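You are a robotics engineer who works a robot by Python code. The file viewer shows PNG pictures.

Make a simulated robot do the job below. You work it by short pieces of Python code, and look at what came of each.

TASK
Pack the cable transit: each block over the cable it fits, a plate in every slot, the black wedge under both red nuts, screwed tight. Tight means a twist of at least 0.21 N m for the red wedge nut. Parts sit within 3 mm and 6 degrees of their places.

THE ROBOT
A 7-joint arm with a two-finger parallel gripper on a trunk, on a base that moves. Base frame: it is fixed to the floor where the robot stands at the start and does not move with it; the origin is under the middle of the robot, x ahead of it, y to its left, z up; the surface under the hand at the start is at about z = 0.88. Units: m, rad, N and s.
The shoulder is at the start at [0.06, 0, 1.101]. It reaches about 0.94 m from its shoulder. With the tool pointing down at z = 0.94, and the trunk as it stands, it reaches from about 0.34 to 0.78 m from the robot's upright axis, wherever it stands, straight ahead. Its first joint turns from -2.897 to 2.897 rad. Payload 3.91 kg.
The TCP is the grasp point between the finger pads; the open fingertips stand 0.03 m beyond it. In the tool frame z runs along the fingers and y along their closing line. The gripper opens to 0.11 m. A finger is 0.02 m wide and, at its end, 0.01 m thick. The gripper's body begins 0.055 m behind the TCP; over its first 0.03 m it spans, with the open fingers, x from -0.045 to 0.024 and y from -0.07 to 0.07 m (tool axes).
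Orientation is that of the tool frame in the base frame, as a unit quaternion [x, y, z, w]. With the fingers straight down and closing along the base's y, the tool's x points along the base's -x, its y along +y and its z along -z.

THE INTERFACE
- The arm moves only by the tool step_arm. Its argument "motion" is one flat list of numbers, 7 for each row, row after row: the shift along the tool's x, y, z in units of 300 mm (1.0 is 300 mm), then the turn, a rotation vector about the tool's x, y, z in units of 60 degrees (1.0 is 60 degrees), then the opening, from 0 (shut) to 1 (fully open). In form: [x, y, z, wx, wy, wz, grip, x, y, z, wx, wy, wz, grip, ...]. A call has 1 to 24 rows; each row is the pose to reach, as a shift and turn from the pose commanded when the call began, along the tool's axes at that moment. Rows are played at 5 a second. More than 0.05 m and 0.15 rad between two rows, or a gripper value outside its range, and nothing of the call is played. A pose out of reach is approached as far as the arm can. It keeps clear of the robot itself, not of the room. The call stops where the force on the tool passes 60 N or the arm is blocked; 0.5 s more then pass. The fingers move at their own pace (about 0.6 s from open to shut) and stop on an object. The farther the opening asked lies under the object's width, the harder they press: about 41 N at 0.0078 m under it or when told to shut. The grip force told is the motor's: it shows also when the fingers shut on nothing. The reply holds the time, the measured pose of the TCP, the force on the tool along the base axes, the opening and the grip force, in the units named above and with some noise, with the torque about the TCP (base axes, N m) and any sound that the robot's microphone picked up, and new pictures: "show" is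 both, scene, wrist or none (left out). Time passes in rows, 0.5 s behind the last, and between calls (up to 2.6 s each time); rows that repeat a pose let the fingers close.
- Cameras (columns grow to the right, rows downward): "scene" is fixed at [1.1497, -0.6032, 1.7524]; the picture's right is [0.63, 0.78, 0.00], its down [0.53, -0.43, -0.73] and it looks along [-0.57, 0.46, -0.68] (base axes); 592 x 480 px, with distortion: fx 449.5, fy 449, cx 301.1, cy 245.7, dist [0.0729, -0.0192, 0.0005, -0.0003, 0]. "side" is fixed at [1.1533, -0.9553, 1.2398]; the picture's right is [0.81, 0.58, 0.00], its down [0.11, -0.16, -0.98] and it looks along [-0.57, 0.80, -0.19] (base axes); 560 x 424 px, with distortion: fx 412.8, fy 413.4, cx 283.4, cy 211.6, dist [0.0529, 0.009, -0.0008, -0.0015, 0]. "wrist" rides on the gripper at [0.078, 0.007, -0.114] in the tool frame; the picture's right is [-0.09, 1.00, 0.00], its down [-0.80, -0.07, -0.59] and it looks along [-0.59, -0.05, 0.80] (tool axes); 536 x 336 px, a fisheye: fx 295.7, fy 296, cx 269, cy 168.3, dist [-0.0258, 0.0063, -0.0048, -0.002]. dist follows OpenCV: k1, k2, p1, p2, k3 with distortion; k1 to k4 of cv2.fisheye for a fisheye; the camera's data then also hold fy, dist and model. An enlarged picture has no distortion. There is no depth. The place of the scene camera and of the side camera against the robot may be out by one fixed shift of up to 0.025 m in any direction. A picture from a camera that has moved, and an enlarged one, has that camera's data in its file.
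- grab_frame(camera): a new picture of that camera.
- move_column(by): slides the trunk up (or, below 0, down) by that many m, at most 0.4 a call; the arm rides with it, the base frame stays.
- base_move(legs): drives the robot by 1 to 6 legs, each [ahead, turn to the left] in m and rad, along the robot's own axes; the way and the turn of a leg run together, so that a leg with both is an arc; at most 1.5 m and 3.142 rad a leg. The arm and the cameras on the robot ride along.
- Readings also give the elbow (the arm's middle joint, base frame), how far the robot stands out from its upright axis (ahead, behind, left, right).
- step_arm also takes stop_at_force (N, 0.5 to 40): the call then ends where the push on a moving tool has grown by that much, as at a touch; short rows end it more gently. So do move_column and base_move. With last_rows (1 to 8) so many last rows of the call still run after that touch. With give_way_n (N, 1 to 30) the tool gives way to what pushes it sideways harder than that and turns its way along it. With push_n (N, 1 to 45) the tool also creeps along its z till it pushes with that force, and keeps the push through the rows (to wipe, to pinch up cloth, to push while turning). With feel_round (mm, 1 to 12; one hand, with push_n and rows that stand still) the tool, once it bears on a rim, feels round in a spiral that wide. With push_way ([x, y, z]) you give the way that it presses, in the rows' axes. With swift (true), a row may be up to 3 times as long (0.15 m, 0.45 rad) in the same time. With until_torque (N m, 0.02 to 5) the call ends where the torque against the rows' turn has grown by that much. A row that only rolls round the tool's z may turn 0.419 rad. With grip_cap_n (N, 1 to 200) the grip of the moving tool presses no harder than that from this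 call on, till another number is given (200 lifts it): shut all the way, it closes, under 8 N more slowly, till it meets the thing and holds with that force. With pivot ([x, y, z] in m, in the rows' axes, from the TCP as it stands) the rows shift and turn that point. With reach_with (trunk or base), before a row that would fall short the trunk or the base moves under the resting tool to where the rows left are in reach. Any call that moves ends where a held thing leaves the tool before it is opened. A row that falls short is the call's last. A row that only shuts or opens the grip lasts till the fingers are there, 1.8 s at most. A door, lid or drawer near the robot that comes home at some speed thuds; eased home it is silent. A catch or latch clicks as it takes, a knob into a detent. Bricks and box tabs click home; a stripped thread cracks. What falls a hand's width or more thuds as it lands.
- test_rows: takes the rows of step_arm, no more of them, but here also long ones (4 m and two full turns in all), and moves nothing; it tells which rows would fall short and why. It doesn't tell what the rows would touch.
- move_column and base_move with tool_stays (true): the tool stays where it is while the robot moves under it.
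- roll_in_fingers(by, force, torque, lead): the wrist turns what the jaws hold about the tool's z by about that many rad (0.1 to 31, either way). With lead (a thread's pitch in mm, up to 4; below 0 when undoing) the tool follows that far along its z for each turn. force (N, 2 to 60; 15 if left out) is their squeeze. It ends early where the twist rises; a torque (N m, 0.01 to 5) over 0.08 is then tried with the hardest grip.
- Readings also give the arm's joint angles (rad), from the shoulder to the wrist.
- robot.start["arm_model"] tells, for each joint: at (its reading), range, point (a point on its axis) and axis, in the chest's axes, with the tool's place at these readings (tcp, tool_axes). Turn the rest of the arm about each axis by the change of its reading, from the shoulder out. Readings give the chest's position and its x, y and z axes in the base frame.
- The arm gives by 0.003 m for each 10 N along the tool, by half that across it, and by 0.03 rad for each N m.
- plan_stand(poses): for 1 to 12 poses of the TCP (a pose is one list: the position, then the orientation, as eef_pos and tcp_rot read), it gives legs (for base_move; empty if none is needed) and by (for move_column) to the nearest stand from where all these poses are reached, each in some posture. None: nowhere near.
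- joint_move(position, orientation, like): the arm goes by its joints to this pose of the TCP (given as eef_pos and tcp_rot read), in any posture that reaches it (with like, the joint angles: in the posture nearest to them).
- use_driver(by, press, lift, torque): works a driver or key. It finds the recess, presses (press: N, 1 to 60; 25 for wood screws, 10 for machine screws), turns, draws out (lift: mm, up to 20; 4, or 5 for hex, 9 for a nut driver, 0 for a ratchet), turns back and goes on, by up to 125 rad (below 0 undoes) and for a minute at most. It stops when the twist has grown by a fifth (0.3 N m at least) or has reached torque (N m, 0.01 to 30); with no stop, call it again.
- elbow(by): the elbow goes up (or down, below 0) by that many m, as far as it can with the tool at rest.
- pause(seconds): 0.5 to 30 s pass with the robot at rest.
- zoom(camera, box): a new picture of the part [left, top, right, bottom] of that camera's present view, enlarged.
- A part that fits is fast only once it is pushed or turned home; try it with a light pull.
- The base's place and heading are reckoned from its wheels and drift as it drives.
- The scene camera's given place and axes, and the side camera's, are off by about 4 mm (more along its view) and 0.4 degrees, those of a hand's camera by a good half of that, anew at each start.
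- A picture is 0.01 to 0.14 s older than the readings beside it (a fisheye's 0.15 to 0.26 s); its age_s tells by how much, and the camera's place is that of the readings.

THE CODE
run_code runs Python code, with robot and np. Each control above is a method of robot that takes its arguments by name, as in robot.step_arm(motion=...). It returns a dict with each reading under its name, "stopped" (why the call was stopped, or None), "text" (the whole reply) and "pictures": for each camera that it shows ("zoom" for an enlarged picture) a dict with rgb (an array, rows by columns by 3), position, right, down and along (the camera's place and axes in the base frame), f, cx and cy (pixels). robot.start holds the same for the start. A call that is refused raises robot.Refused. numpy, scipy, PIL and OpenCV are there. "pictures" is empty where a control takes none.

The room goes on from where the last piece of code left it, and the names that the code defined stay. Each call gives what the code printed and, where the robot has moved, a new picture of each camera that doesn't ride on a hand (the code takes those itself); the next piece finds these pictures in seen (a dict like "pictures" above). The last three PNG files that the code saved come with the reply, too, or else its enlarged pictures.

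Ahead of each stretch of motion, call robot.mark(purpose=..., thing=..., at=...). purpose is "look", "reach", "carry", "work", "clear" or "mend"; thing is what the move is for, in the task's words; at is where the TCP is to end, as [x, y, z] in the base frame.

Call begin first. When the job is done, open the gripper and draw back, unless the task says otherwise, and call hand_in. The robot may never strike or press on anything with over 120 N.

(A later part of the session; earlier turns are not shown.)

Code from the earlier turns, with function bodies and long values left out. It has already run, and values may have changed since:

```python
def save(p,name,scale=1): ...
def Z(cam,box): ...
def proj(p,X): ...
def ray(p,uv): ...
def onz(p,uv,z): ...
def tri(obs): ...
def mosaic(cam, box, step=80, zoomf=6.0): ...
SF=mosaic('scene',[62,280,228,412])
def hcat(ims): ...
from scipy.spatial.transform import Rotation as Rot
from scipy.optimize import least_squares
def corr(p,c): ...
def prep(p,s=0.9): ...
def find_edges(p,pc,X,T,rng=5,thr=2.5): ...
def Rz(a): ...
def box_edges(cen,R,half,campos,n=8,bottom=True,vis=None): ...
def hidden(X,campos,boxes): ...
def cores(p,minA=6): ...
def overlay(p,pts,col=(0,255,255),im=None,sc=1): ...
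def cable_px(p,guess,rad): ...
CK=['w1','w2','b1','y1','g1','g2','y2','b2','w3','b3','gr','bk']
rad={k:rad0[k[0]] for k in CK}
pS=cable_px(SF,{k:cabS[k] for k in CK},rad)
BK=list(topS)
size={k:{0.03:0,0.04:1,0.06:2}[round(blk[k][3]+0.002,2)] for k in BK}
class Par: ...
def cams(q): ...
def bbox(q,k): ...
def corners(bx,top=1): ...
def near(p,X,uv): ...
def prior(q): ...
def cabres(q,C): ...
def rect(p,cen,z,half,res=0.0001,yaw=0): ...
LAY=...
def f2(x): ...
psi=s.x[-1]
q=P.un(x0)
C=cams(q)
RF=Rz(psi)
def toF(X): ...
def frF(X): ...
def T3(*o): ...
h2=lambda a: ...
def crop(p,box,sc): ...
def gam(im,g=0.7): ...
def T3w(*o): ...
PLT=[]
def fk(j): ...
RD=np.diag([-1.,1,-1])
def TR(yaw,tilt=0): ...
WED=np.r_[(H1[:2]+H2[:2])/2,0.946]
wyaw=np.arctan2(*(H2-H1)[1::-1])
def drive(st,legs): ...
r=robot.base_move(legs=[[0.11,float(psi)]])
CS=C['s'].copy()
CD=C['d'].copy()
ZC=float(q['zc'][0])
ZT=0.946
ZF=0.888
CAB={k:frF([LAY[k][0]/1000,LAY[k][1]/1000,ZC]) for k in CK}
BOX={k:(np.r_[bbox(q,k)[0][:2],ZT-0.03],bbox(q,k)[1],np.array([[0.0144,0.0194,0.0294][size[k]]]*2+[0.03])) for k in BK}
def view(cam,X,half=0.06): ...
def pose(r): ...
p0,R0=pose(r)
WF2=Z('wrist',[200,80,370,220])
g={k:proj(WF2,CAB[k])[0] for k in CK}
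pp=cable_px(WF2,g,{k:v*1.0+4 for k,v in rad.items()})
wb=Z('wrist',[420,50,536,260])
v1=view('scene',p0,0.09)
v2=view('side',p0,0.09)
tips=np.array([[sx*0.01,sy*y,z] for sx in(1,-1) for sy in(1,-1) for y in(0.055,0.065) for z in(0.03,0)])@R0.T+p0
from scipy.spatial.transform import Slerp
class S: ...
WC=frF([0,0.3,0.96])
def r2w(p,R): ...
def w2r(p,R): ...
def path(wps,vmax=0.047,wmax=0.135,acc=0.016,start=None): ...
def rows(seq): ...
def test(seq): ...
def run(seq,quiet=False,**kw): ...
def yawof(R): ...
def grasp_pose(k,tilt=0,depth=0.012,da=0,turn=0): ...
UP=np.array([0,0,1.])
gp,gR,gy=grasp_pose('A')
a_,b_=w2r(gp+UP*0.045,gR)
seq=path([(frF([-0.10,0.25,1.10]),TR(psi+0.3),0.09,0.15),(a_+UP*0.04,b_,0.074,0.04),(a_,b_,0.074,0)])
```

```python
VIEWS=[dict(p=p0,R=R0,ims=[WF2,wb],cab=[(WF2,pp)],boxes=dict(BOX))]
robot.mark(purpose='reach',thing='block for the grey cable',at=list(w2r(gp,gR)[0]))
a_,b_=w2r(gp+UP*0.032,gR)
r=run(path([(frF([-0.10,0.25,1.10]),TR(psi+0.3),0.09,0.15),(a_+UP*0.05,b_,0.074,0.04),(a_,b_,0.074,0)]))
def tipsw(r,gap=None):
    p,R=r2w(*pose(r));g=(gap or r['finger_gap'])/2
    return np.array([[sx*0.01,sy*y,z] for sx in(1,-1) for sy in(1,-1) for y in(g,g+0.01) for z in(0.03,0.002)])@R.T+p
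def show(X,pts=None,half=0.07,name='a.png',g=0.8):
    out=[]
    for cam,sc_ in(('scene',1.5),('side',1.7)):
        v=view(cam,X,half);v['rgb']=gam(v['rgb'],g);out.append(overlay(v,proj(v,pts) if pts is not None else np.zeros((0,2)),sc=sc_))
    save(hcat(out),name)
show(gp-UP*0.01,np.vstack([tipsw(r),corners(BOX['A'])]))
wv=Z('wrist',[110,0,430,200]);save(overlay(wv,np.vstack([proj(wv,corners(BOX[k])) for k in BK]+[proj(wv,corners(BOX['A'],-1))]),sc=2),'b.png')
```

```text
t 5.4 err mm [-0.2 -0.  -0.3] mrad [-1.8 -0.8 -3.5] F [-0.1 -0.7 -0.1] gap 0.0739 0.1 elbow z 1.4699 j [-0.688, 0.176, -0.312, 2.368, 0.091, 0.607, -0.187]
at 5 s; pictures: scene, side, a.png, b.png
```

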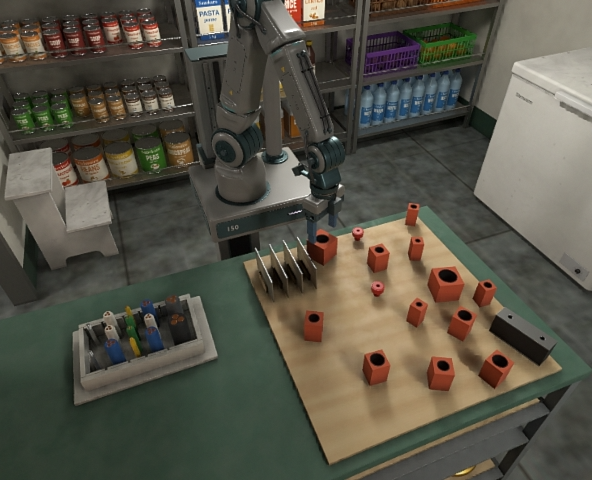

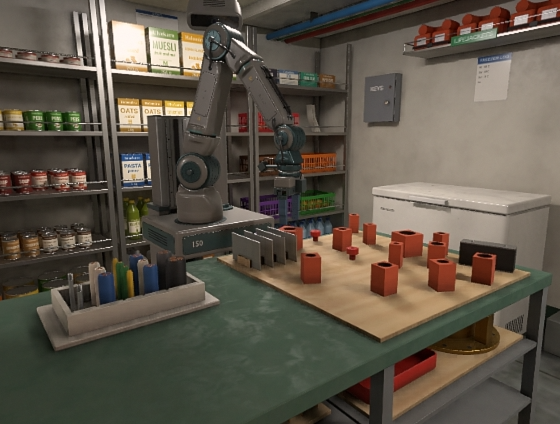

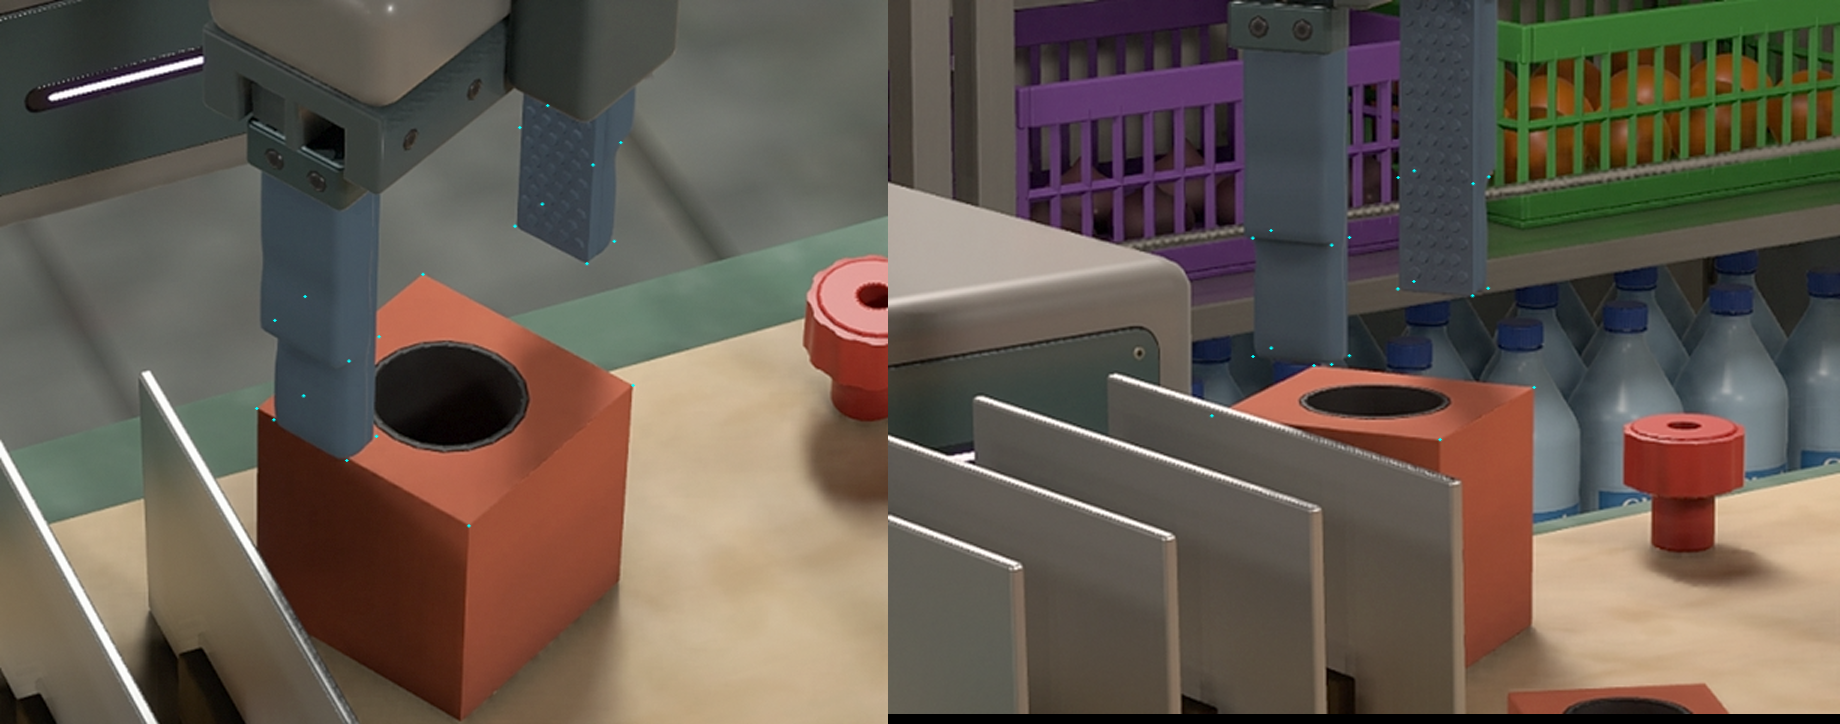

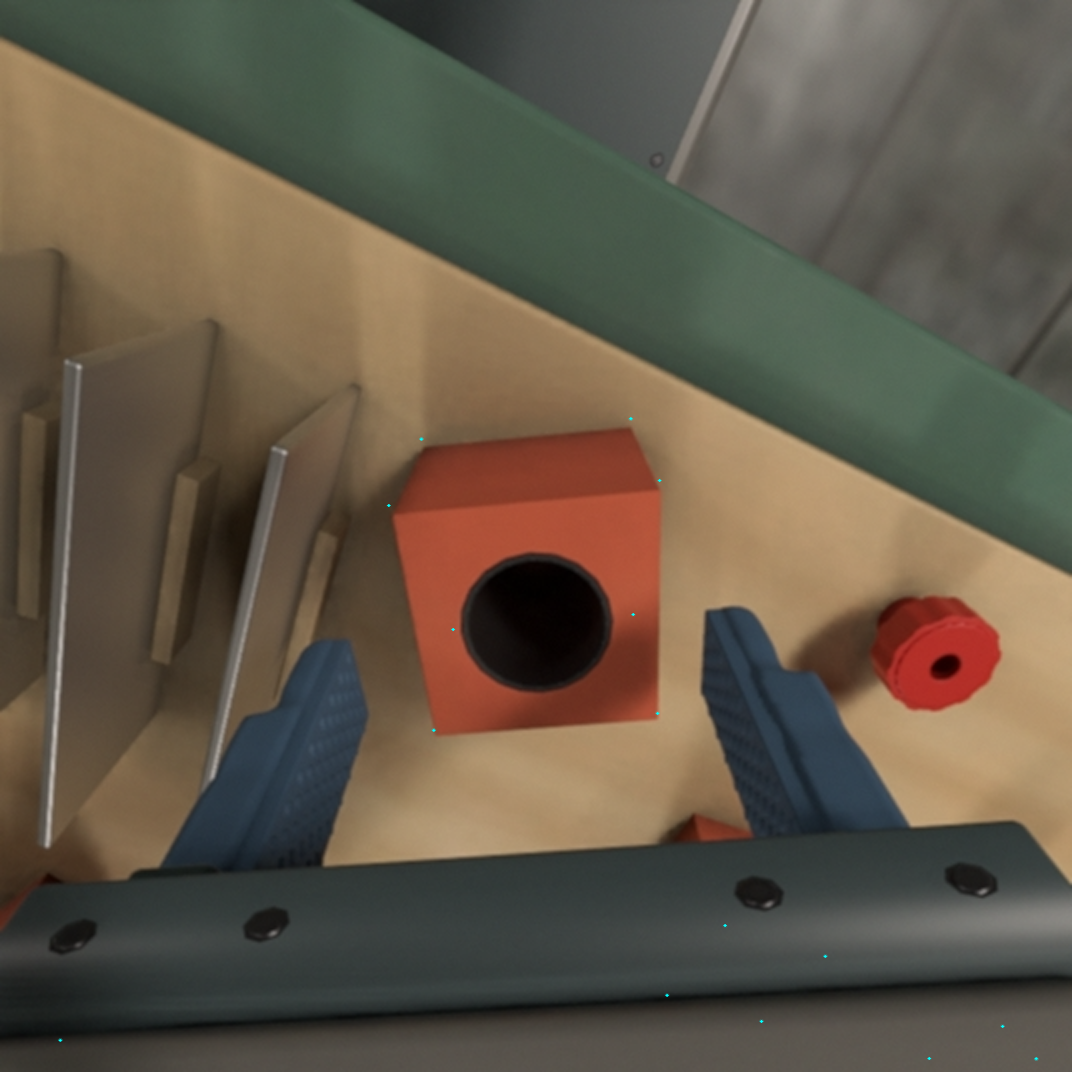

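```python
VIEWS.append(dict(p=pose(r)[0],R=pose(r)[1],ims=[wv],cab=[],boxes=dict(BOX)))
def hand_boxes(p,R,gap,m=0.0015):
    L=[([0,s*(gap/2+0.0075),-0.012],[0.011,0.008,0.043]) for s in(1,-1)]+[([0,0,-0.085],[0.025,0.072,0.031]),([-0.032,0,-0.08],[0.015,0.019,0.022]),([0,s*(gap/2+0.008),-0.05],[0.012,0.011,0.012]) if (s:=1) else 0,([0,-(gap/2+0.008),-0.05],[0.012,0.011,0.012]),([0,0,-0.2],[0.05,0.05,0.09])]
    return [(p+R@np.array(c),R,np.array(h)+m) for c,h in L]
RAD=dict(w1=.01,w2=.01,w3=.01,b1=.013,b2=.013,b3=.013,y1=.005,y2=.005,g1=.0075,g2=.0075,gr=.016,bk=.02)
def occluders(skip=None):
    o=[b for k,b in BOX.items() if k!=skip]
    o+=[(CAB[k]-UP*0.04,RF,np.array([RAD[k]+.001,RAD[k]+.001,0.041])) for k in CK]
    o+=[(frF([0.068,0.012,0.9055]),RF,np.array([0.008,0.122,0.018])),(frF([0,-0.104,0.9055]),RF,np.array([0.076,0.006,0.018]))]
    return o
def fit_box(bx,occ,free=(0,1,2,3,4,5),ims=None,draw=None,rngs=(9,4,2.5),n=14,sig=(0.004,0.05)):
    c0,R0_,h=bx;ims=ims or [view(cam,c0,max(0.05,np.linalg.norm(h)*1.15)) for cam in('scene','side')];free=list(free);x=np.zeros(6)
    def mk(x): return c0+x[:3],Rot.from_rotvec(x[3:]).as_matrix()@R0_,h
    for rng in rngs:
        obs=[]
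        for im in ims:
            X,T,vis=box_edges(*mk(x),im['position'],n=n);e,nn,ok=find_edges(im,im,X,T,rng=rng,thr=1.8);ok&=~hidden(X,im['position'],occ);obs.append((im,vis,e,nn,ok))
        def f(y):
            z=np.zeros(6);z[free]=y;b=mk(z)
            return np.concatenate([(((proj(im,box_edges(*b,None,n=n,vis=vis)[0])-e)*nn).sum(1)/(0.12*rng+0.15))[ok] for im,vis,e,nn,ok in obs]+[z[:3]/sig[0]*.3,z[3:]/sig[1]*.3])
        s=least_squares(f,x[free],loss='cauchy',x_scale=0.001);x[free]=s.x
    res=np.abs(s.fun[:-6])*(0.12*rng+0.15);cov=np.linalg.inv(s.jac.T@s.jac);sd_=np.sqrt(np.diag(cov))
    if draw:
        out=[]
        for (im,vis,e,nn,ok),sc_ in zip(obs,(1.5,1.7)):
            o=overlay(im,proj(im,box_edges(*mk(x),None,n=n,vis=vis)[0])[ok],sc=sc_);out.append(o)
        save(hcat(out),draw)
    return mk(x),'n%d med%.2f in%.2f sd%.2fmm'%(len(res),np.median(res),np.mean(res<0.8),sd_[:min(3,len(free)-1)].max()*1000)
def desc(bx,ref=None):
    c,R,h=bx;y=((yawof(R)-psi+np.pi/4)%(np.pi/2)-np.pi/4);zt_=R[:,2]@RF;b=toF(c-R[:,2]*h[2])[0]*1000;t=toF(c+R[:,2]*h[2])[0]*1000
    o=np.zeros(3) if ref is None else np.r_[toF(ref)[0][:2]*1000,ZF*1000]
    return 'bottom %s top %s yaw %.2f lean(a,b) %s deg'%((b-o).round(2),(t-o).round(2),np.degrees(y),np.degrees(zt_[:2]).round(2))
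a_,b_=w2r(gp,gR)
seq=path([(a_,b_,0.074,0)],acc=0.01);seq+=[(a_,b_,0.0588-0.009)]
r=run(seq)
bx,info=fit_box(BOX['A'],occluders('A')+hand_boxes(*r2w(*pose(r)),0.0588),draw='a.png');print(info,desc(bx,BOX['A'][0]),desc(BOX['A'],BOX['A'][0]))
```

```text
t 7.1 err mm [-0.3 -0.5 -0.4] mrad [-2.6  1.1 -3.5] F [ 0.6 -0.2 -1.4] gap 0.059 36.4 elbow z 1.4593 j [-0.656, 0.255, -0.286, 2.391, 0.143, 0.51, -0.237]
n148 med0.14 in0.86 sd0.09mm bottom [-0.05 -1.04 -1.58] top [ 0.59 -1.71 58.41] yaw 28.27 lean(a,b) [ 0.61 -0.64] deg bottom [ 0.  0. -2.] top [ 0.  0. 58.] yaw 28.29 lean(a,b) [0. 0.] deg
at 7 s; pictures: scene, side, a.png
```

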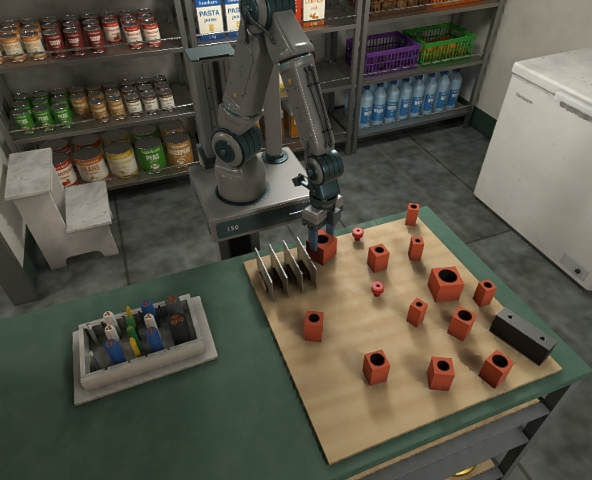

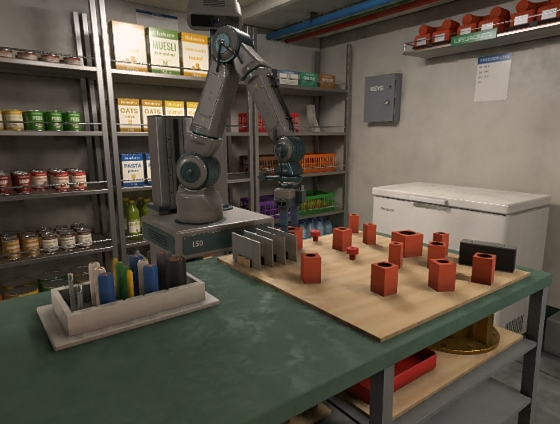

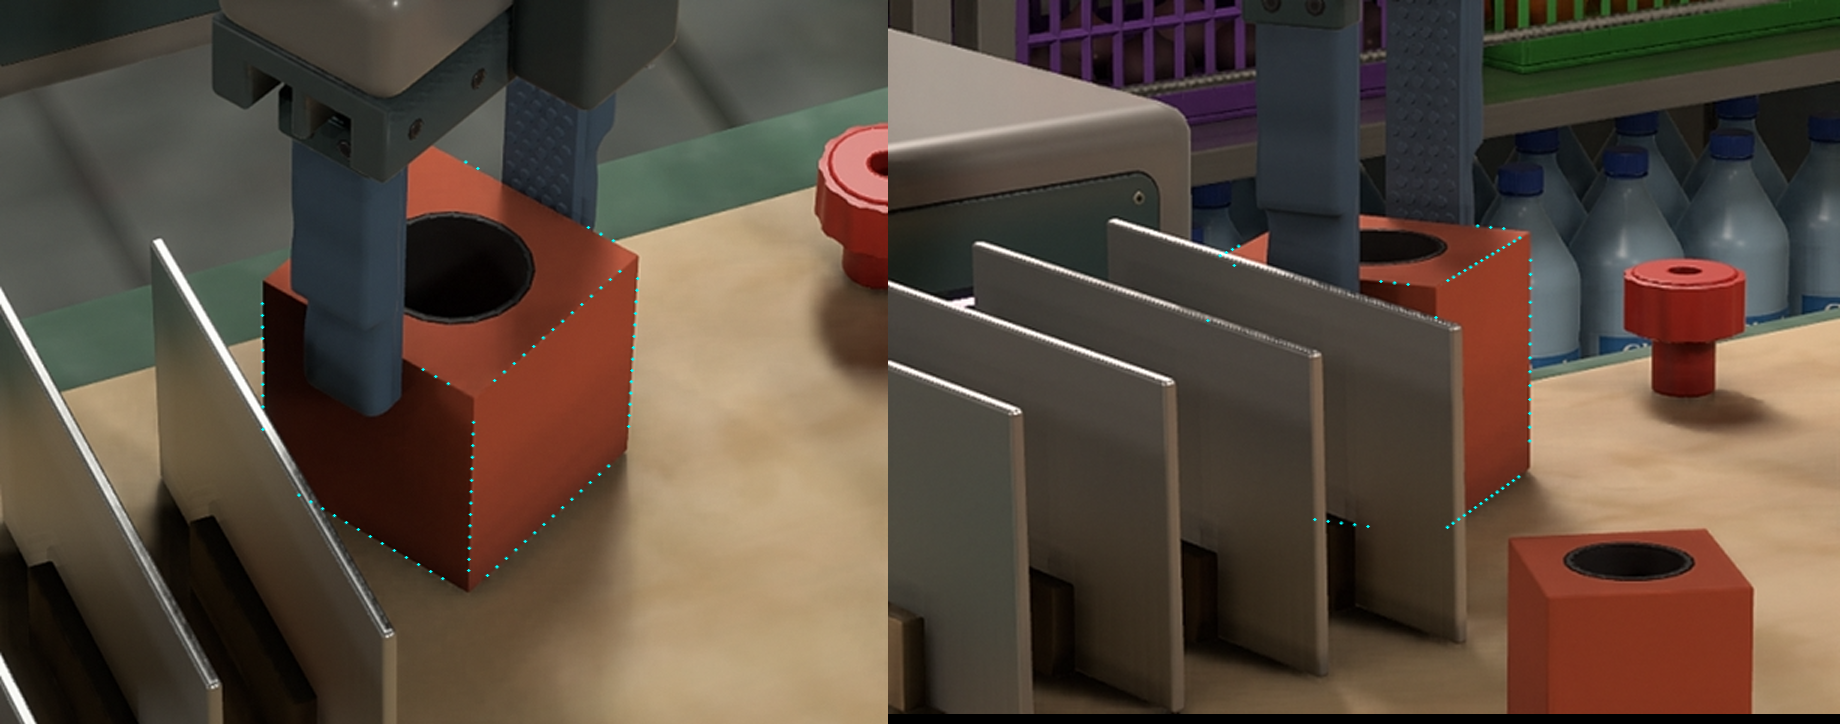

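```python
for i,c in enumerate(PLT): BOX['P%d'%i]=(np.r_[c[:2],0.922],Rz(np.radians(-17.45)),np.array([0.0645,0.0015,0.036]))
BOX['W']=(np.r_[WED[:2],0.916],Rz(wyaw),np.array([0.0594,0.0174,0.03]))
S.W[:3]=[-0.001,-0.0003,-0.003]
def align(Rb,y):
    """relabel a square block's axes so that its x lies nearest to yaw y"""
    k=np.round((y-yawof(Rb))/(np.pi/2));return Rb@Rz(k*np.pi/2)
def set_hold(bx):
    p,R=r2w(S.p,S.R);S.hold=(R.T@(bx[0]-p),R.T@bx[1],bx[2])
def held(p=None,R=None):
    p,R=r2w(S.p if p is None else p,S.R if R is None else R);return p+R@S.hold[0],R@S.hold[1],S.hold[2]
def tool_for(bottom,Rb=None):
    Rb=RF if Rb is None else Rb;R=Rb@S.hold[1].T;c=bottom+Rb[:,2]*S.hold[2][2];return w2r(c-R@S.hold[0],R)
def carry_path(bottom,Rb=None,zc=0.995,via=None):
    a,b=tool_for(bottom,Rb);z0=held()[0][2]-S.hold[2][2];up=S.p+UP*(zc+0.012-z0);over=a+UP*(zc-bottom[2])
    w=[(up,S.R,S.g,0.045)]+(via or [])+[(over,b,S.g,0.06),(a,b,S.g,0)]
    return path(w)
def look_held(k,draw='a.png',ref=None,**kw):
    p,R=r2w(*pose(S.r));bx,info=fit_box(held(),occluders(k)+hand_boxes(p,R,2*S.hold[2][1]),draw=draw,**kw);print(k,info,desc(bx,ref));return bx
set_hold((bx[0],align(BOX['A'][1],gy),bx[2]))
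tgt=CAB['gr'].copy();tgt[2]=0.976
seq=carry_path(tgt);test(seq)
print(np.array([toF(held(p,R)[0]-UP*0.03)[0] for p,R,g in seq]))
```

```text
14 every row is in reach
[[-0.1127  0.4935  0.9018]
 [-0.1127  0.4935  0.9325]
 [-0.1124  0.4918  0.9775]
 [-0.106   0.4609  1.0051]
 [-0.0969  0.4167  1.0047]
 [-0.0877  0.3726  1.0034]
 [-0.0786  0.3284  1.002 ]
 [-0.0694  0.2843  1.0007]
 [-0.0603  0.2401  0.9994]
 [-0.0512  0.196   0.9981]
 [-0.042   0.1518  0.9967]
 [-0.0345  0.1157  0.9957]
 [-0.0306  0.0965  0.9878]
 [-0.03    0.0938  0.976 ]]
at 7 s; pictures: scene, side
```

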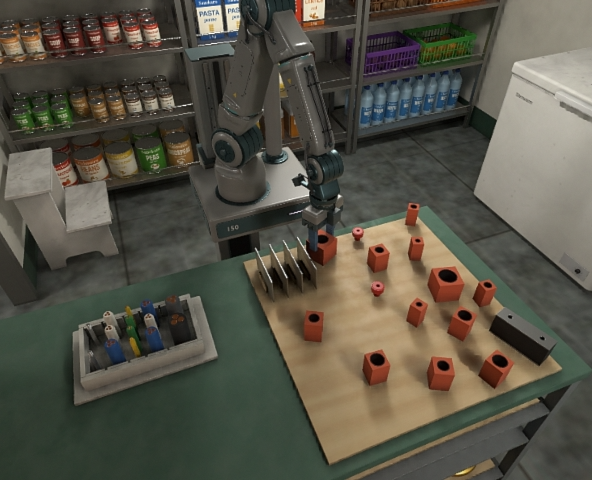

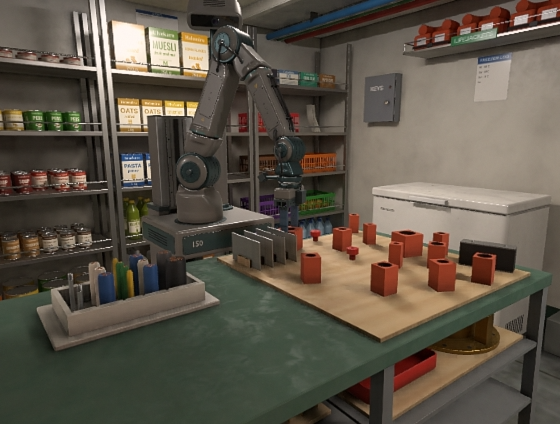

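```python
robot.mark(purpose='carry',thing='block for the grey cable',at=list(tool_for(np.r_[tgt[:2],0.894])[0]))
r=run(seq)
bx=look_held('A',ref=CAB['gr'])
wv=Z('wrist',[130,0,410,200]);save(wv,'b.png',2)
```

```text
t 10.3 err mm [ 0.4 -0.5 -0.5] mrad [ 2.9 -5.6 -0.9] F [-0.5  0.3 -2.3] gap 0.059 36.2 elbow z 1.4299 j [0.066, 0.452, -0.698, 1.848, 0.353, 0.965, -0.92]
A n182 med0.39 in0.65 sd0.07mm bottom [ 1.28  1.53 87.17] top [  0.84   0.56 147.16] yaw 0.02 lean(a,b) [-0.42 -0.93] deg
at 10 s; pictures: scene, side, a.png, b.png
```

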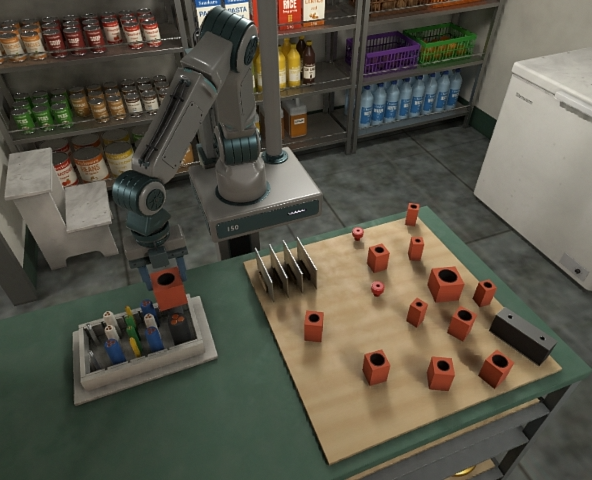

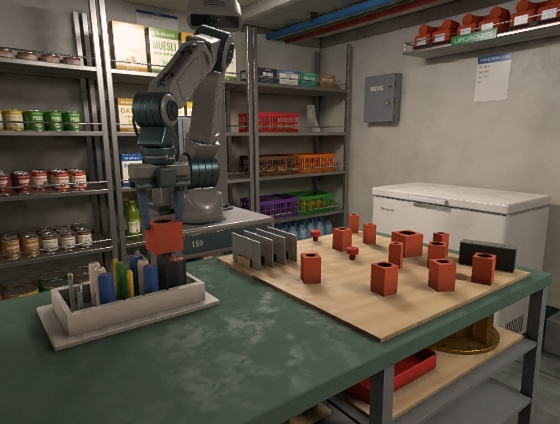

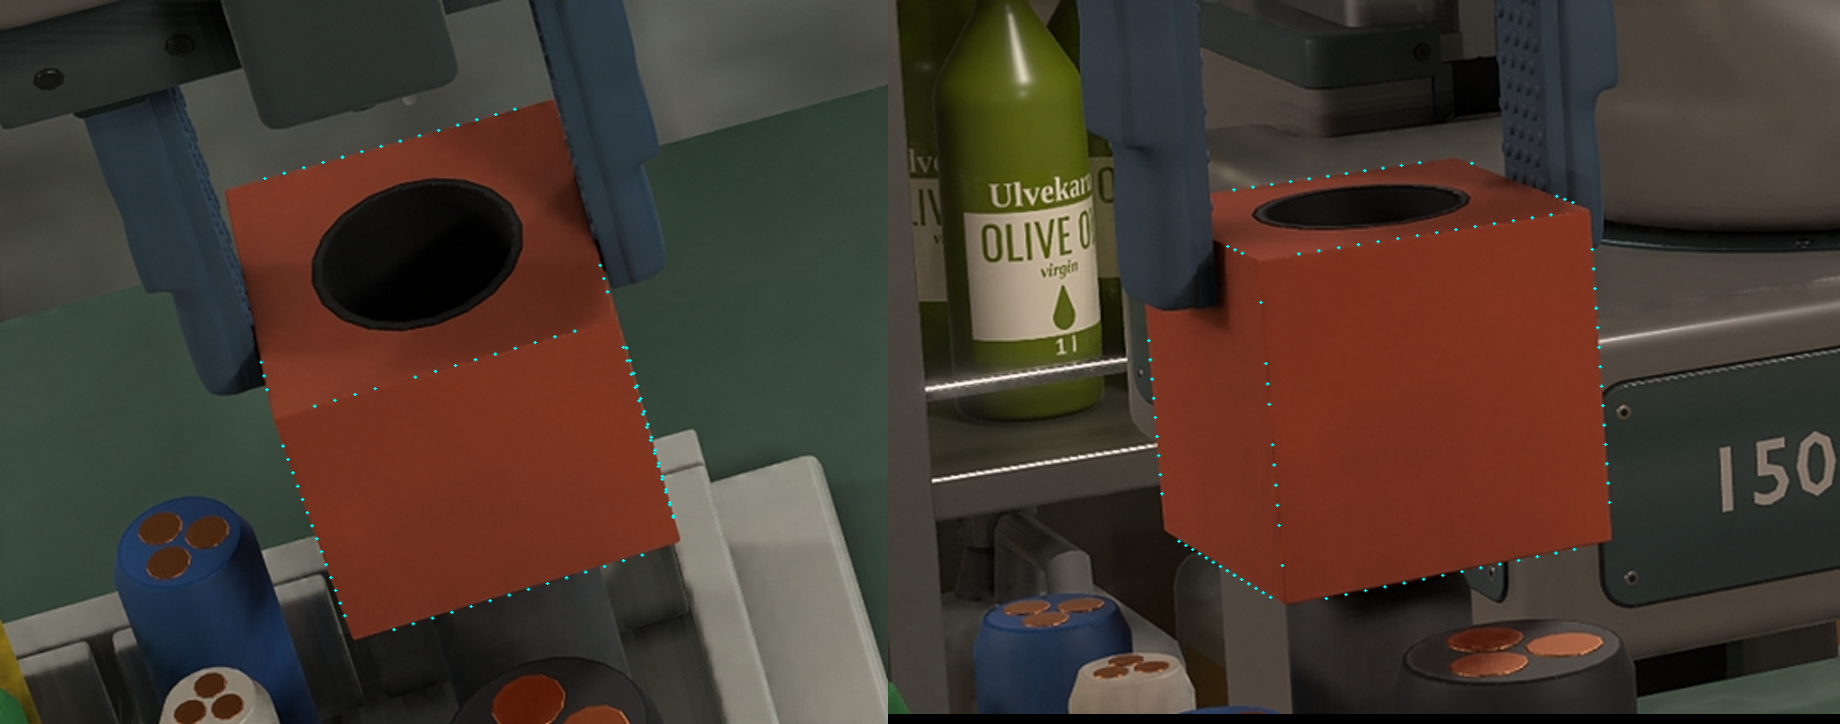

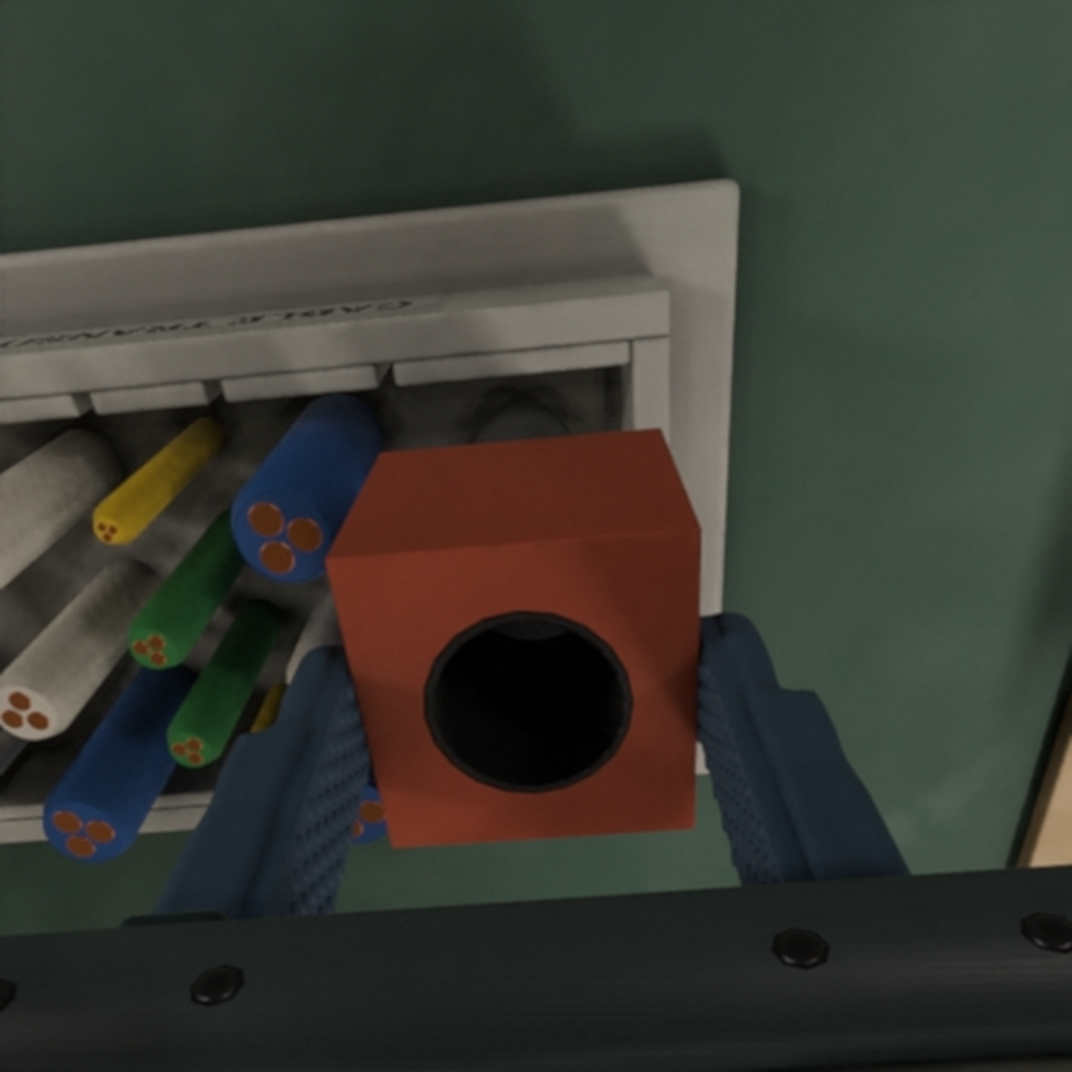

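```python
p_,R_=r2w(*pose(S.r));occ=occluders('A')+hand_boxes(p_,R_,0.0588)
ims=[view(cam,bx[0],0.06) for cam in('scene','side')]
for im in ims:
    X,T,vis=box_edges(*bx,im['position'],n=14);e,nn,ok=find_edges(im,im,X,T,rng=2.5,thr=1.8);ok&=~hidden(X,im['position'],occ)
    U=proj(im,X);out=np.sign(((U-proj(im,bx[0]))*nn).sum(1));rs=((e-U)*nn).sum(1)*out
    print(im['f'],[(v,int(ok[i*14:i*14+14].sum()),round(float(np.median(rs[i*14:i*14+14][ok[i*14:i*14+14]])),2)) for i,v in enumerate(vis) if ok[i*14:i*14+14].any()])
# core landmarks
ps=corr(SF,CS);CORE={}
for k in CK:
    if k[0]=='y':continue
    cs_=[c for c,a in cores(SF) if np.linalg.norm(c-pS[k])<rad[k]]
    if len(cs_)==3: CORE[k]=onz(ps,cs_,ZC)
COREX=np.vstack(list(CORE.values()));CORER=np.concatenate([[np.linalg.norm(v[0]-v.mean(0))*0.72]*3 for v in CORE.values()])
def wcam(p):
    q_={k:v for k,v in p.items()};M=np.array([p['right'],p['down'],p['along']]).T;q_['position'],M=r2w(p['position'],M);q_['right'],q_['down'],q_['along']=M.T;return q_
def wrist_pnp(im,occ,tol=14):
    pc=wcam(im);C_=cores(im,12);cs_=np.array([c for c,a in C_]);ar=np.array([a for c,a in C_]);x=np.zeros(6)
    vis=~hidden(COREX+UP*0.002,pc['position'],occ);X=COREX[vis];rr=CORER[vis]
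    U=proj(pc,X);best=max(((np.sum(np.linalg.norm((U+d)[:,None]-cs_[None],axis=2).min(1)<3),tuple(d)) for d in (cs_[None]-U[:,None]).reshape(-1,2) if np.linalg.norm(d)<25))
    D=np.linalg.norm((U+best[1])[:,None]-cs_[None],axis=2)
    for t in(5,2):
        i=D.argmin(1);ok=D.min(1)<t
        s=least_squares(lambda x:np.r_[((proj(corr(pc,x),X[ok])-cs_[i[ok]])/0.3).ravel(),x[:3]/0.003,x[3:]/0.004],x,loss='cauchy',x_scale=0.001);x=s.x
        D=np.linalg.norm(proj(corr(pc,x),X)[:,None]-cs_[None],axis=2)
    return corr(pc,x),x,ok.sum(),np.median(D.min(1)[ok])
pc,x,n_,m_=wrist_pnp(wv,hand_boxes(p_,R_,0.0588)+[bx]);print(x*1000,n_,m_)
b2_,info=fit_box(bx,hand_boxes(p_,R_,0.0588),ims=[pc]);print('wrist',info,desc(b2_,CAB['gr']))
b3_,info=fit_box(bx,occ,ims=ims+[pc]);print('all',info,desc(b3_,CAB['gr']))
for im in ims:
    b3_,info=fit_box(bx,occ,ims=[im]);print('single',info,desc(b3_,CAB['gr']))
    c_=np.array([c for c,a in cores(im,12)]);U=proj(im,COREX);D=np.linalg.norm(U[:,None]-c_[None],axis=2);ok=D.min(1)<3;print((c_[D.argmin(1)]-U)[ok].round(1).T)
```

```text
3624.6 [((0, 1), 3, 1.99), ((4, 5), 14, 0.07), ((0, 4), 14, 1.08), ((1, 2), 14, -0.29), ((2, 3), 3, 0.13), ((3, 0), 14, -0.12), ((7, 4), 14, -1.15), ((3, 7), 14, 0.4)]
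2905.1 [((0, 1), 4, -0.55), ((0, 4), 14, 0.02), ((1, 2), 11, -0.2), ((2, 3), 3, 0.03), ((6, 7), 14, -0.74), ((2, 6), 9, 0.41), ((3, 0), 14, -0.2), ((7, 4), 14, -0.73), ((3, 7), 9, 0.18)]
[ 0.0532  1.9082  2.0035 -0.5785 -0.8848  2.0828] 14 0.1718229785474952
wrist n65 med0.08 in0.97 sd0.20mm bottom [ 1.55  1.44 86.37] top [  1.29   0.85 146.37] yaw 0.21 lean(a,b) [-0.24 -0.56] deg
all n247 med0.42 in0.79 sd0.04mm bottom [ 1.39  1.51 87.26] top [  1.     0.58 147.25] yaw 0.00 lean(a,b) [-0.37 -0.89] deg
single n90 med0.21 in0.73 sd0.47mm bottom [-1.54  1.56 84.59] top [ -1.73   0.33 144.58] yaw -0.09 lean(a,b) [-0.18 -1.18] deg
[[ 0.3  0.1  0.2 -0.   0.1  0. ]
 [-0.3 -0.3 -0.3 -0.3 -0.5 -0.3]]
single n91 med0.17 in0.95 sd0.41mm bottom [-2.07  2.72 86.39] top [ -2.42   1.8  146.38] yaw 0.60 lean(a,b) [-0.33 -0.87] deg
[[ 1.3 -2.7  0.1]
 [-0.7 -1.2  0.3]]
at 10 s; pictures: 107_zoom.png, 108_zoom.png
```

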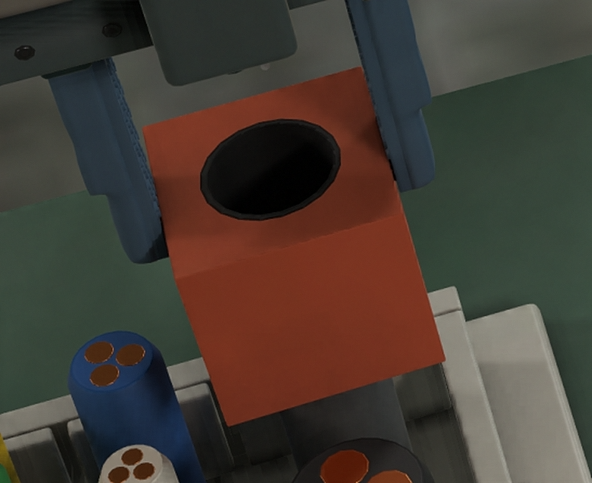

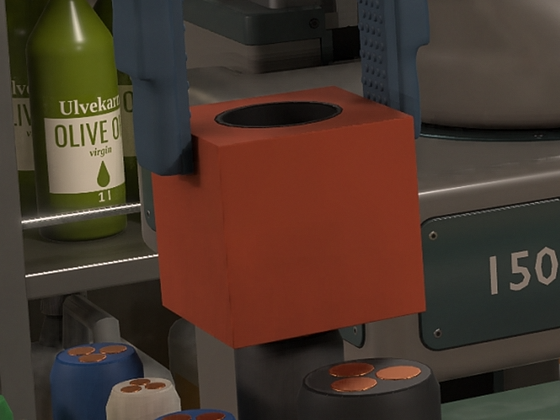

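```python
for k in BK:
    c,R_,h=BOX[k];BOX[k]=(np.r_[c[:2],0.9163],R_,np.r_[h[:2],0.0297])
S.hold=(S.hold[0],S.hold[1],np.r_[S.hold[2][:2],0.0297])
_be=box_edges
def box_edges(cen,R,half,campos,n=8,bottom=True,vis=None):
    if vis is None:
        X,T,vis=_be(cen,R,half,campos,n,bottom);l=R.T@(campos-cen);d=np.linalg.norm(l)
        ang=[(l[1]-half[1])/d,(-l[0]-half[0])/d,(-l[1]-half[1])/d,(l[0]-half[0])/d]
        for i in range(4):
            if 0<ang[i]<0.035:   # face seen edge-on: its edges blur together
                fs={i,(i+1)%4,i+4,(i+1)%4+4};vis=[e for e in vis if not(e[0] in fs and e[1] in fs)]
    return _be(cen,R,half,campos,n,bottom,vis)
def look_held(k,draw='a.png',ref=None,wrist=True):
    p,R=r2w(*pose(S.r));b0=held();hb=hand_boxes(p,R,2*S.hold[2][1]);occ=occluders(k)+hb
    ims=[view(cam,b0[0],max(0.05,np.linalg.norm(b0[2])*1.15)) for cam in('scene','side')]
    bx,info=fit_box(b0,occ,ims=ims,draw=draw);print(k,'fixed',info,desc(bx,ref))
    if wrist:
        wv=Z('wrist',[130,0,410,200]);S.wv=wv
        try:
            pc,x,n_,m_=wrist_pnp(wv,hb+[bx]);S.pc=pc
            b2,i2=fit_box(bx,hb,ims=[pc],rngs=(5,2.5));print(k,'wrist',n_,round(m_,2),i2,desc(b2,ref))
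            if n_>=8 and m_<0.4 and np.linalg.norm(b2[0][:2]-bx[0][:2])<0.0012:
                w_=0.4;bx=(bx[0]+w_*(b2[0]-bx[0])*[1,1,0.3],Rot.from_rotvec(w_*Rot.from_matrix(b2[1]@bx[1].T).as_rotvec()).as_matrix()@bx[1],bx[2])
        except Exception as e: print('wrist fit failed',e)
    return bx
def tipz(p,R):
    p,R=r2w(p,R);return min((p+R@[s*0.01,0,0.03])[2] for s in(1,-1))
def insert_seq(xy,tip_h,Rb=None,step=0.012):
    zb=held()[0][2]-S.hold[2][2];a,b=tool_for(np.r_[xy[:2],zb-0.002],Rb)
    dz=min(tipz(a,b)-(ZF+tip_h),zb-0.002-ZF+0.0005);n=int(np.ceil(dz/step))
    return [(a,b,S.g)]+[(a-UP*dz*(i+1)/n,b,S.g) for i in range(n)]
bx=look_held('A',ref=CAB['gr']);set_hold(bx)
seq=insert_seq(CAB['gr']+RF@[-0.0002,0,0],0.054);print(len(seq),desc(held(*seq[-1][:2]),CAB['gr']))
r=run(seq,stop_at_force=12);print(r['text'])
bx=look_held('A',ref=CAB['gr'],wrist=False)
```

```text
A fixed n151 med0.12 in0.93 sd0.04mm bottom [ 1.28  1.41 87.66] top [  0.91   0.48 147.05] yaw 0.12 lean(a,b) [-0.36 -0.89] deg
A wrist 14 0.2 n79 med0.14 in0.96 sd0.12mm bottom [ 1.4   1.44 87.06] top [  1.27   0.85 146.46] yaw 0.18 lean(a,b) [-0.13 -0.56] deg
8 bottom [-0.2  -0.    6.03] top [-0.2  -0.   65.43] yaw 0.00 lean(a,b) [0. 0.] deg
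t 14.2 err mm [-0.3 -1.6  0.6] mrad [-0.9 -4.8  1.6] F [ 1.  -2.  -1.7] gap 0.059 36.4 elbow z 1.4031 j [0.133, 0.569, -0.609, 1.93, 0.443, 0.77, -0.99]
time: 14.2
eef_pos: [0.4546, -0.4113, 0.9756]
tcp_rot: [0.151, 0.989, -0.007, -0.001]
contact_force: [0.4, -2.2, -1.7]
moment: [-0.1, -0.05, -0.03]
finger_gap: 0.059
finger_force: 36.4
joint angles: [0.133, 0.569, -0.609, 1.93, 0.443, 0.77, -0.99]
elbow: [0.3664, -0.1533, 1.4031]
joints allow a turn about the tool's z of: [4.538, -3.316]
trunk travel left (down, up): [-0.546, 0.064]
robot x, y, heading: [0.1075, -0.0156, -0.302]
stands out: [0.504, 0.257, 0.258, 0.33]
chest position: [0.1095, -0.0166, 1.1004]
chest axes: [[0.9543, -0.2987, -0.0003], [0.2987, 0.9543, 0.0002], [0.0002, -0.0003, 1.0]]
A fixed n50 med0.23 in0.94 sd0.24mm bottom [-0.13  0.12  7.15] top [ 0.29  0.23 66.55] yaw 0.43 lean(a,b) [0.41 0.11] deg
at 14 s; pictures: scene, side, a.png
```

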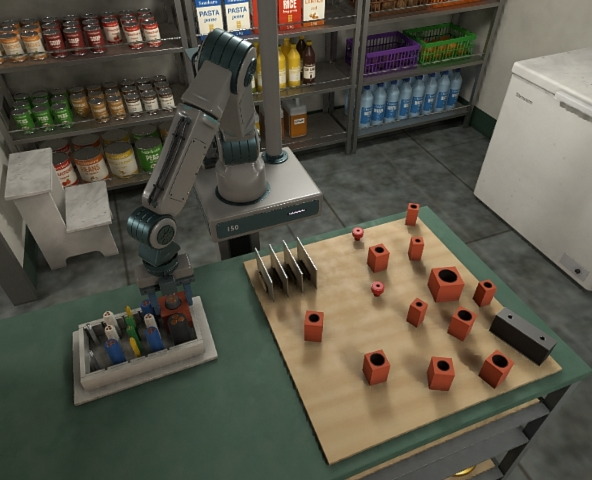

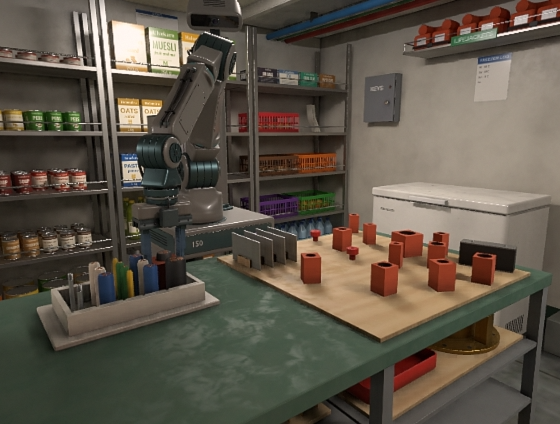

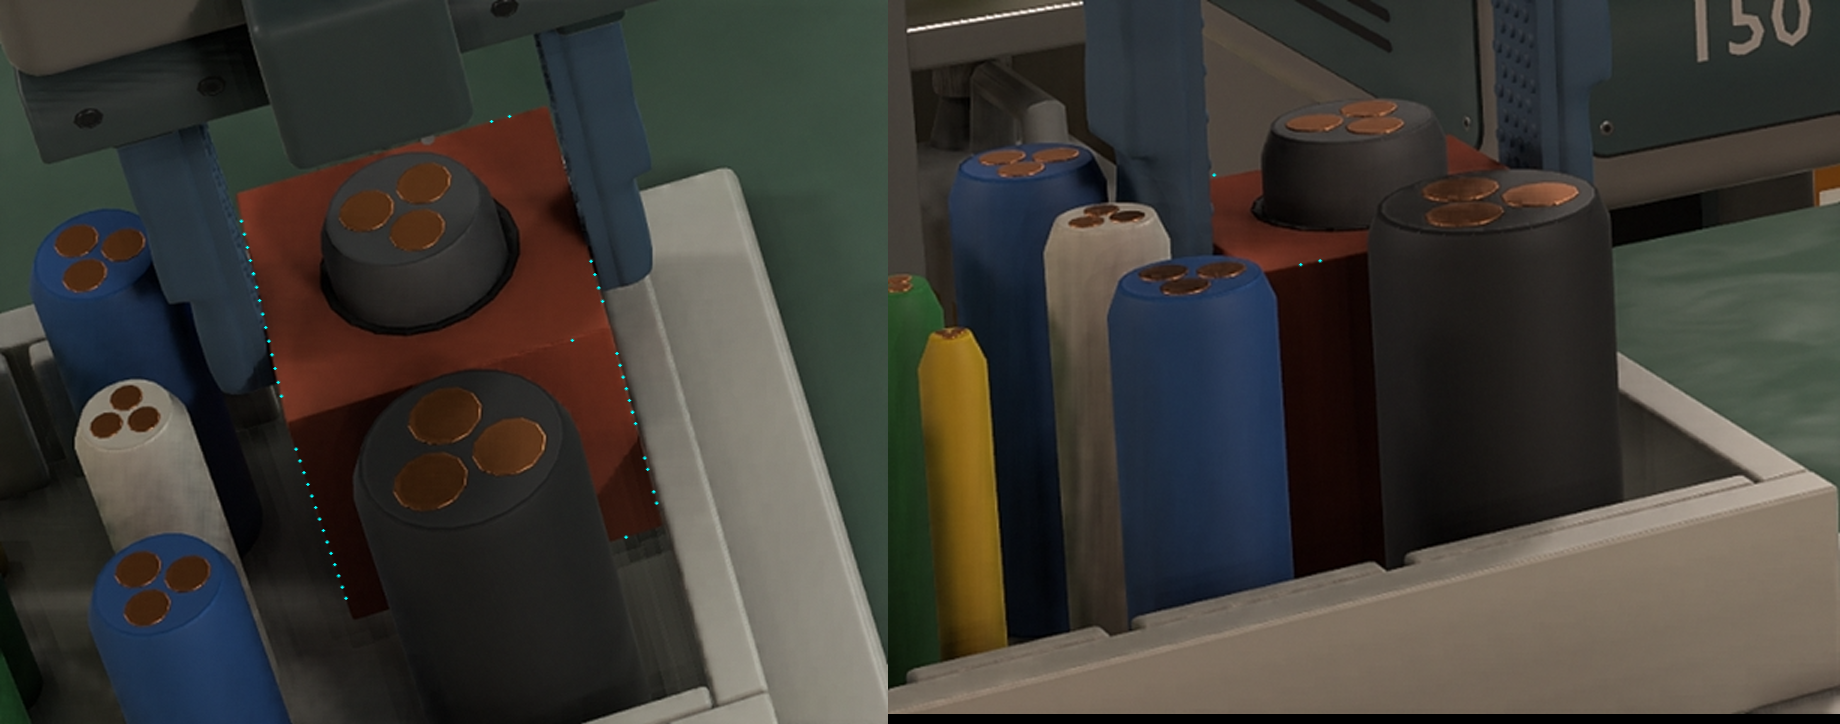

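```python
def camM(p): M=np.array([p['right'],p['down'],p['along']]).T;U,_,V=np.linalg.svd(M);return U@V
smp=[(pose(robot.start),robot.start['pictures']['wrist']),((p0,R0),WF2),((VIEWS[1]['p'],VIEWS[1]['R']),VIEWS[1]['ims'][0]),(S.log[-2][2:],S.wv),(pose(S.r),Z('wrist',[130,0,410,200]))]
MT=np.mean([R.T@(im['position']-p) for (p,R),im in smp],0);MR=Rot.from_matrix([R.T@camM(im) for (p,R),im in smp]).mean().as_matrix();print(MT,[(R.T@(im['position']-p)*1000).round(1) for (p,R),im in smp])
def toolcam(im):
    q_={k:v for k,v in im.items()};q_['position']=MT.copy();q_['right'],q_['down'],q_['along']=MR.T;return q_
def im_tool(im): R=camM(im)@MR.T;return im['position']-R@MT,R
def box_in_tool(im,bx,gap,free=(0,1,2,3,4,5),rngs=(9,4,2.5),occ=()):
    p,R=r2w(*im_tool(im));b,info=fit_box(bx,hand_boxes(p,R,gap)+list(occ),ims=[wcam(im)],free=free,rngs=rngs);return b,(R.T@(b[0]+b[1][:,2]*b[2][2]-p),R.T@b[1]),info
b,(t,Rt),info=box_in_tool(S.wv,held(*S.log[-2][:2]),0.0588);print('held A top in tool',t*1000,Rot.from_matrix(Rt@RD).as_rotvec()*1000,info)
YOFF=t[1]+(Rt@[0,0,-0.006])[1];print(YOFF)
def seat(k,c): BOX[k]=(np.r_[CAB[c][:2],ZF+0.03],RF,BOX[k][2])
def leave_path(width,nxt,nR,ngap,shift=0,pre=0.03,ztip=0.992):
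    g1=width+0.0035;p1=S.p+S.R[:,1]*shift;up=p1+UP*(ztip+0.02-tipz(S.p,S.R));clear=p1+UP*(0.975-tipz(S.p,S.R))
    a,b=w2r(nxt+UP*pre,nR);over=a+UP*max(ztip-tipz(a,b),0.02)
    return [(p1,S.R,g1)]+path([(clear,S.R,g1,0.0),(up,S.R,g1,0.04),(over,b,ngap,0.05),(a,b,ngap,0)],start=(p1,S.R,g1),acc=0.02)
gp,gR,gy=grasp_pose('E')
seq=leave_path(0.059,gp,gR,0.074,shift=0.0);test(seq);print(np.array([np.r_[toF(p)[0],g] for p,R,g in seq]))
```

```text
[ 0.0785  0.0072 -0.1152] [array([  77.8,    7.6, -114.6]), array([  78.1,    6.3, -116.1]), array([  78.7,    7.3, -115.1]), array([  77.8,    7.1, -116. ]), array([  79.9,    7.7, -114.2])]
held A top in tool [-0.6453 -0.4771 21.3504] [-8.6404  1.5568 -2.1638] n80 med0.13 in0.96 sd0.11mm
-0.00042527627734802864
19 every row is in reach
[[-0.0301  0.0941  0.975   0.0625]
 [-0.0301  0.0941  0.994   0.0625]
 [-0.03    0.0945  1.0319  0.0625]
 [-0.021   0.1315  1.0438  0.0632]
 [-0.0105  0.1748  1.0425  0.064 ]
 [ 0.0001  0.218   1.0411  0.0648]
 [ 0.0106  0.2613  1.0397  0.0656]
 [ 0.0211  0.3045  1.0383  0.0664]
 [ 0.0317  0.3478  1.0369  0.0672]
 [ 0.0422  0.391   1.0355  0.068 ]
 [ 0.0527  0.4342  1.0342  0.0687]
 [ 0.0633  0.4775  1.0328  0.0695]
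 [ 0.0738  0.5207  1.0314  0.0703]
 [ 0.0843  0.564   1.03    0.0711]
 [ 0.0949  0.6072  1.0286  0.0719]
 [ 0.1054  0.6504  1.0272  0.0727]
 [ 0.1159  0.6937  1.0259  0.0735]
 [ 0.1218  0.7179  1.0118  0.074 ]
 [ 0.1225  0.7205  0.997   0.074 ]]
at 14 s; pictures: scene, side, 116_zoom.png
```

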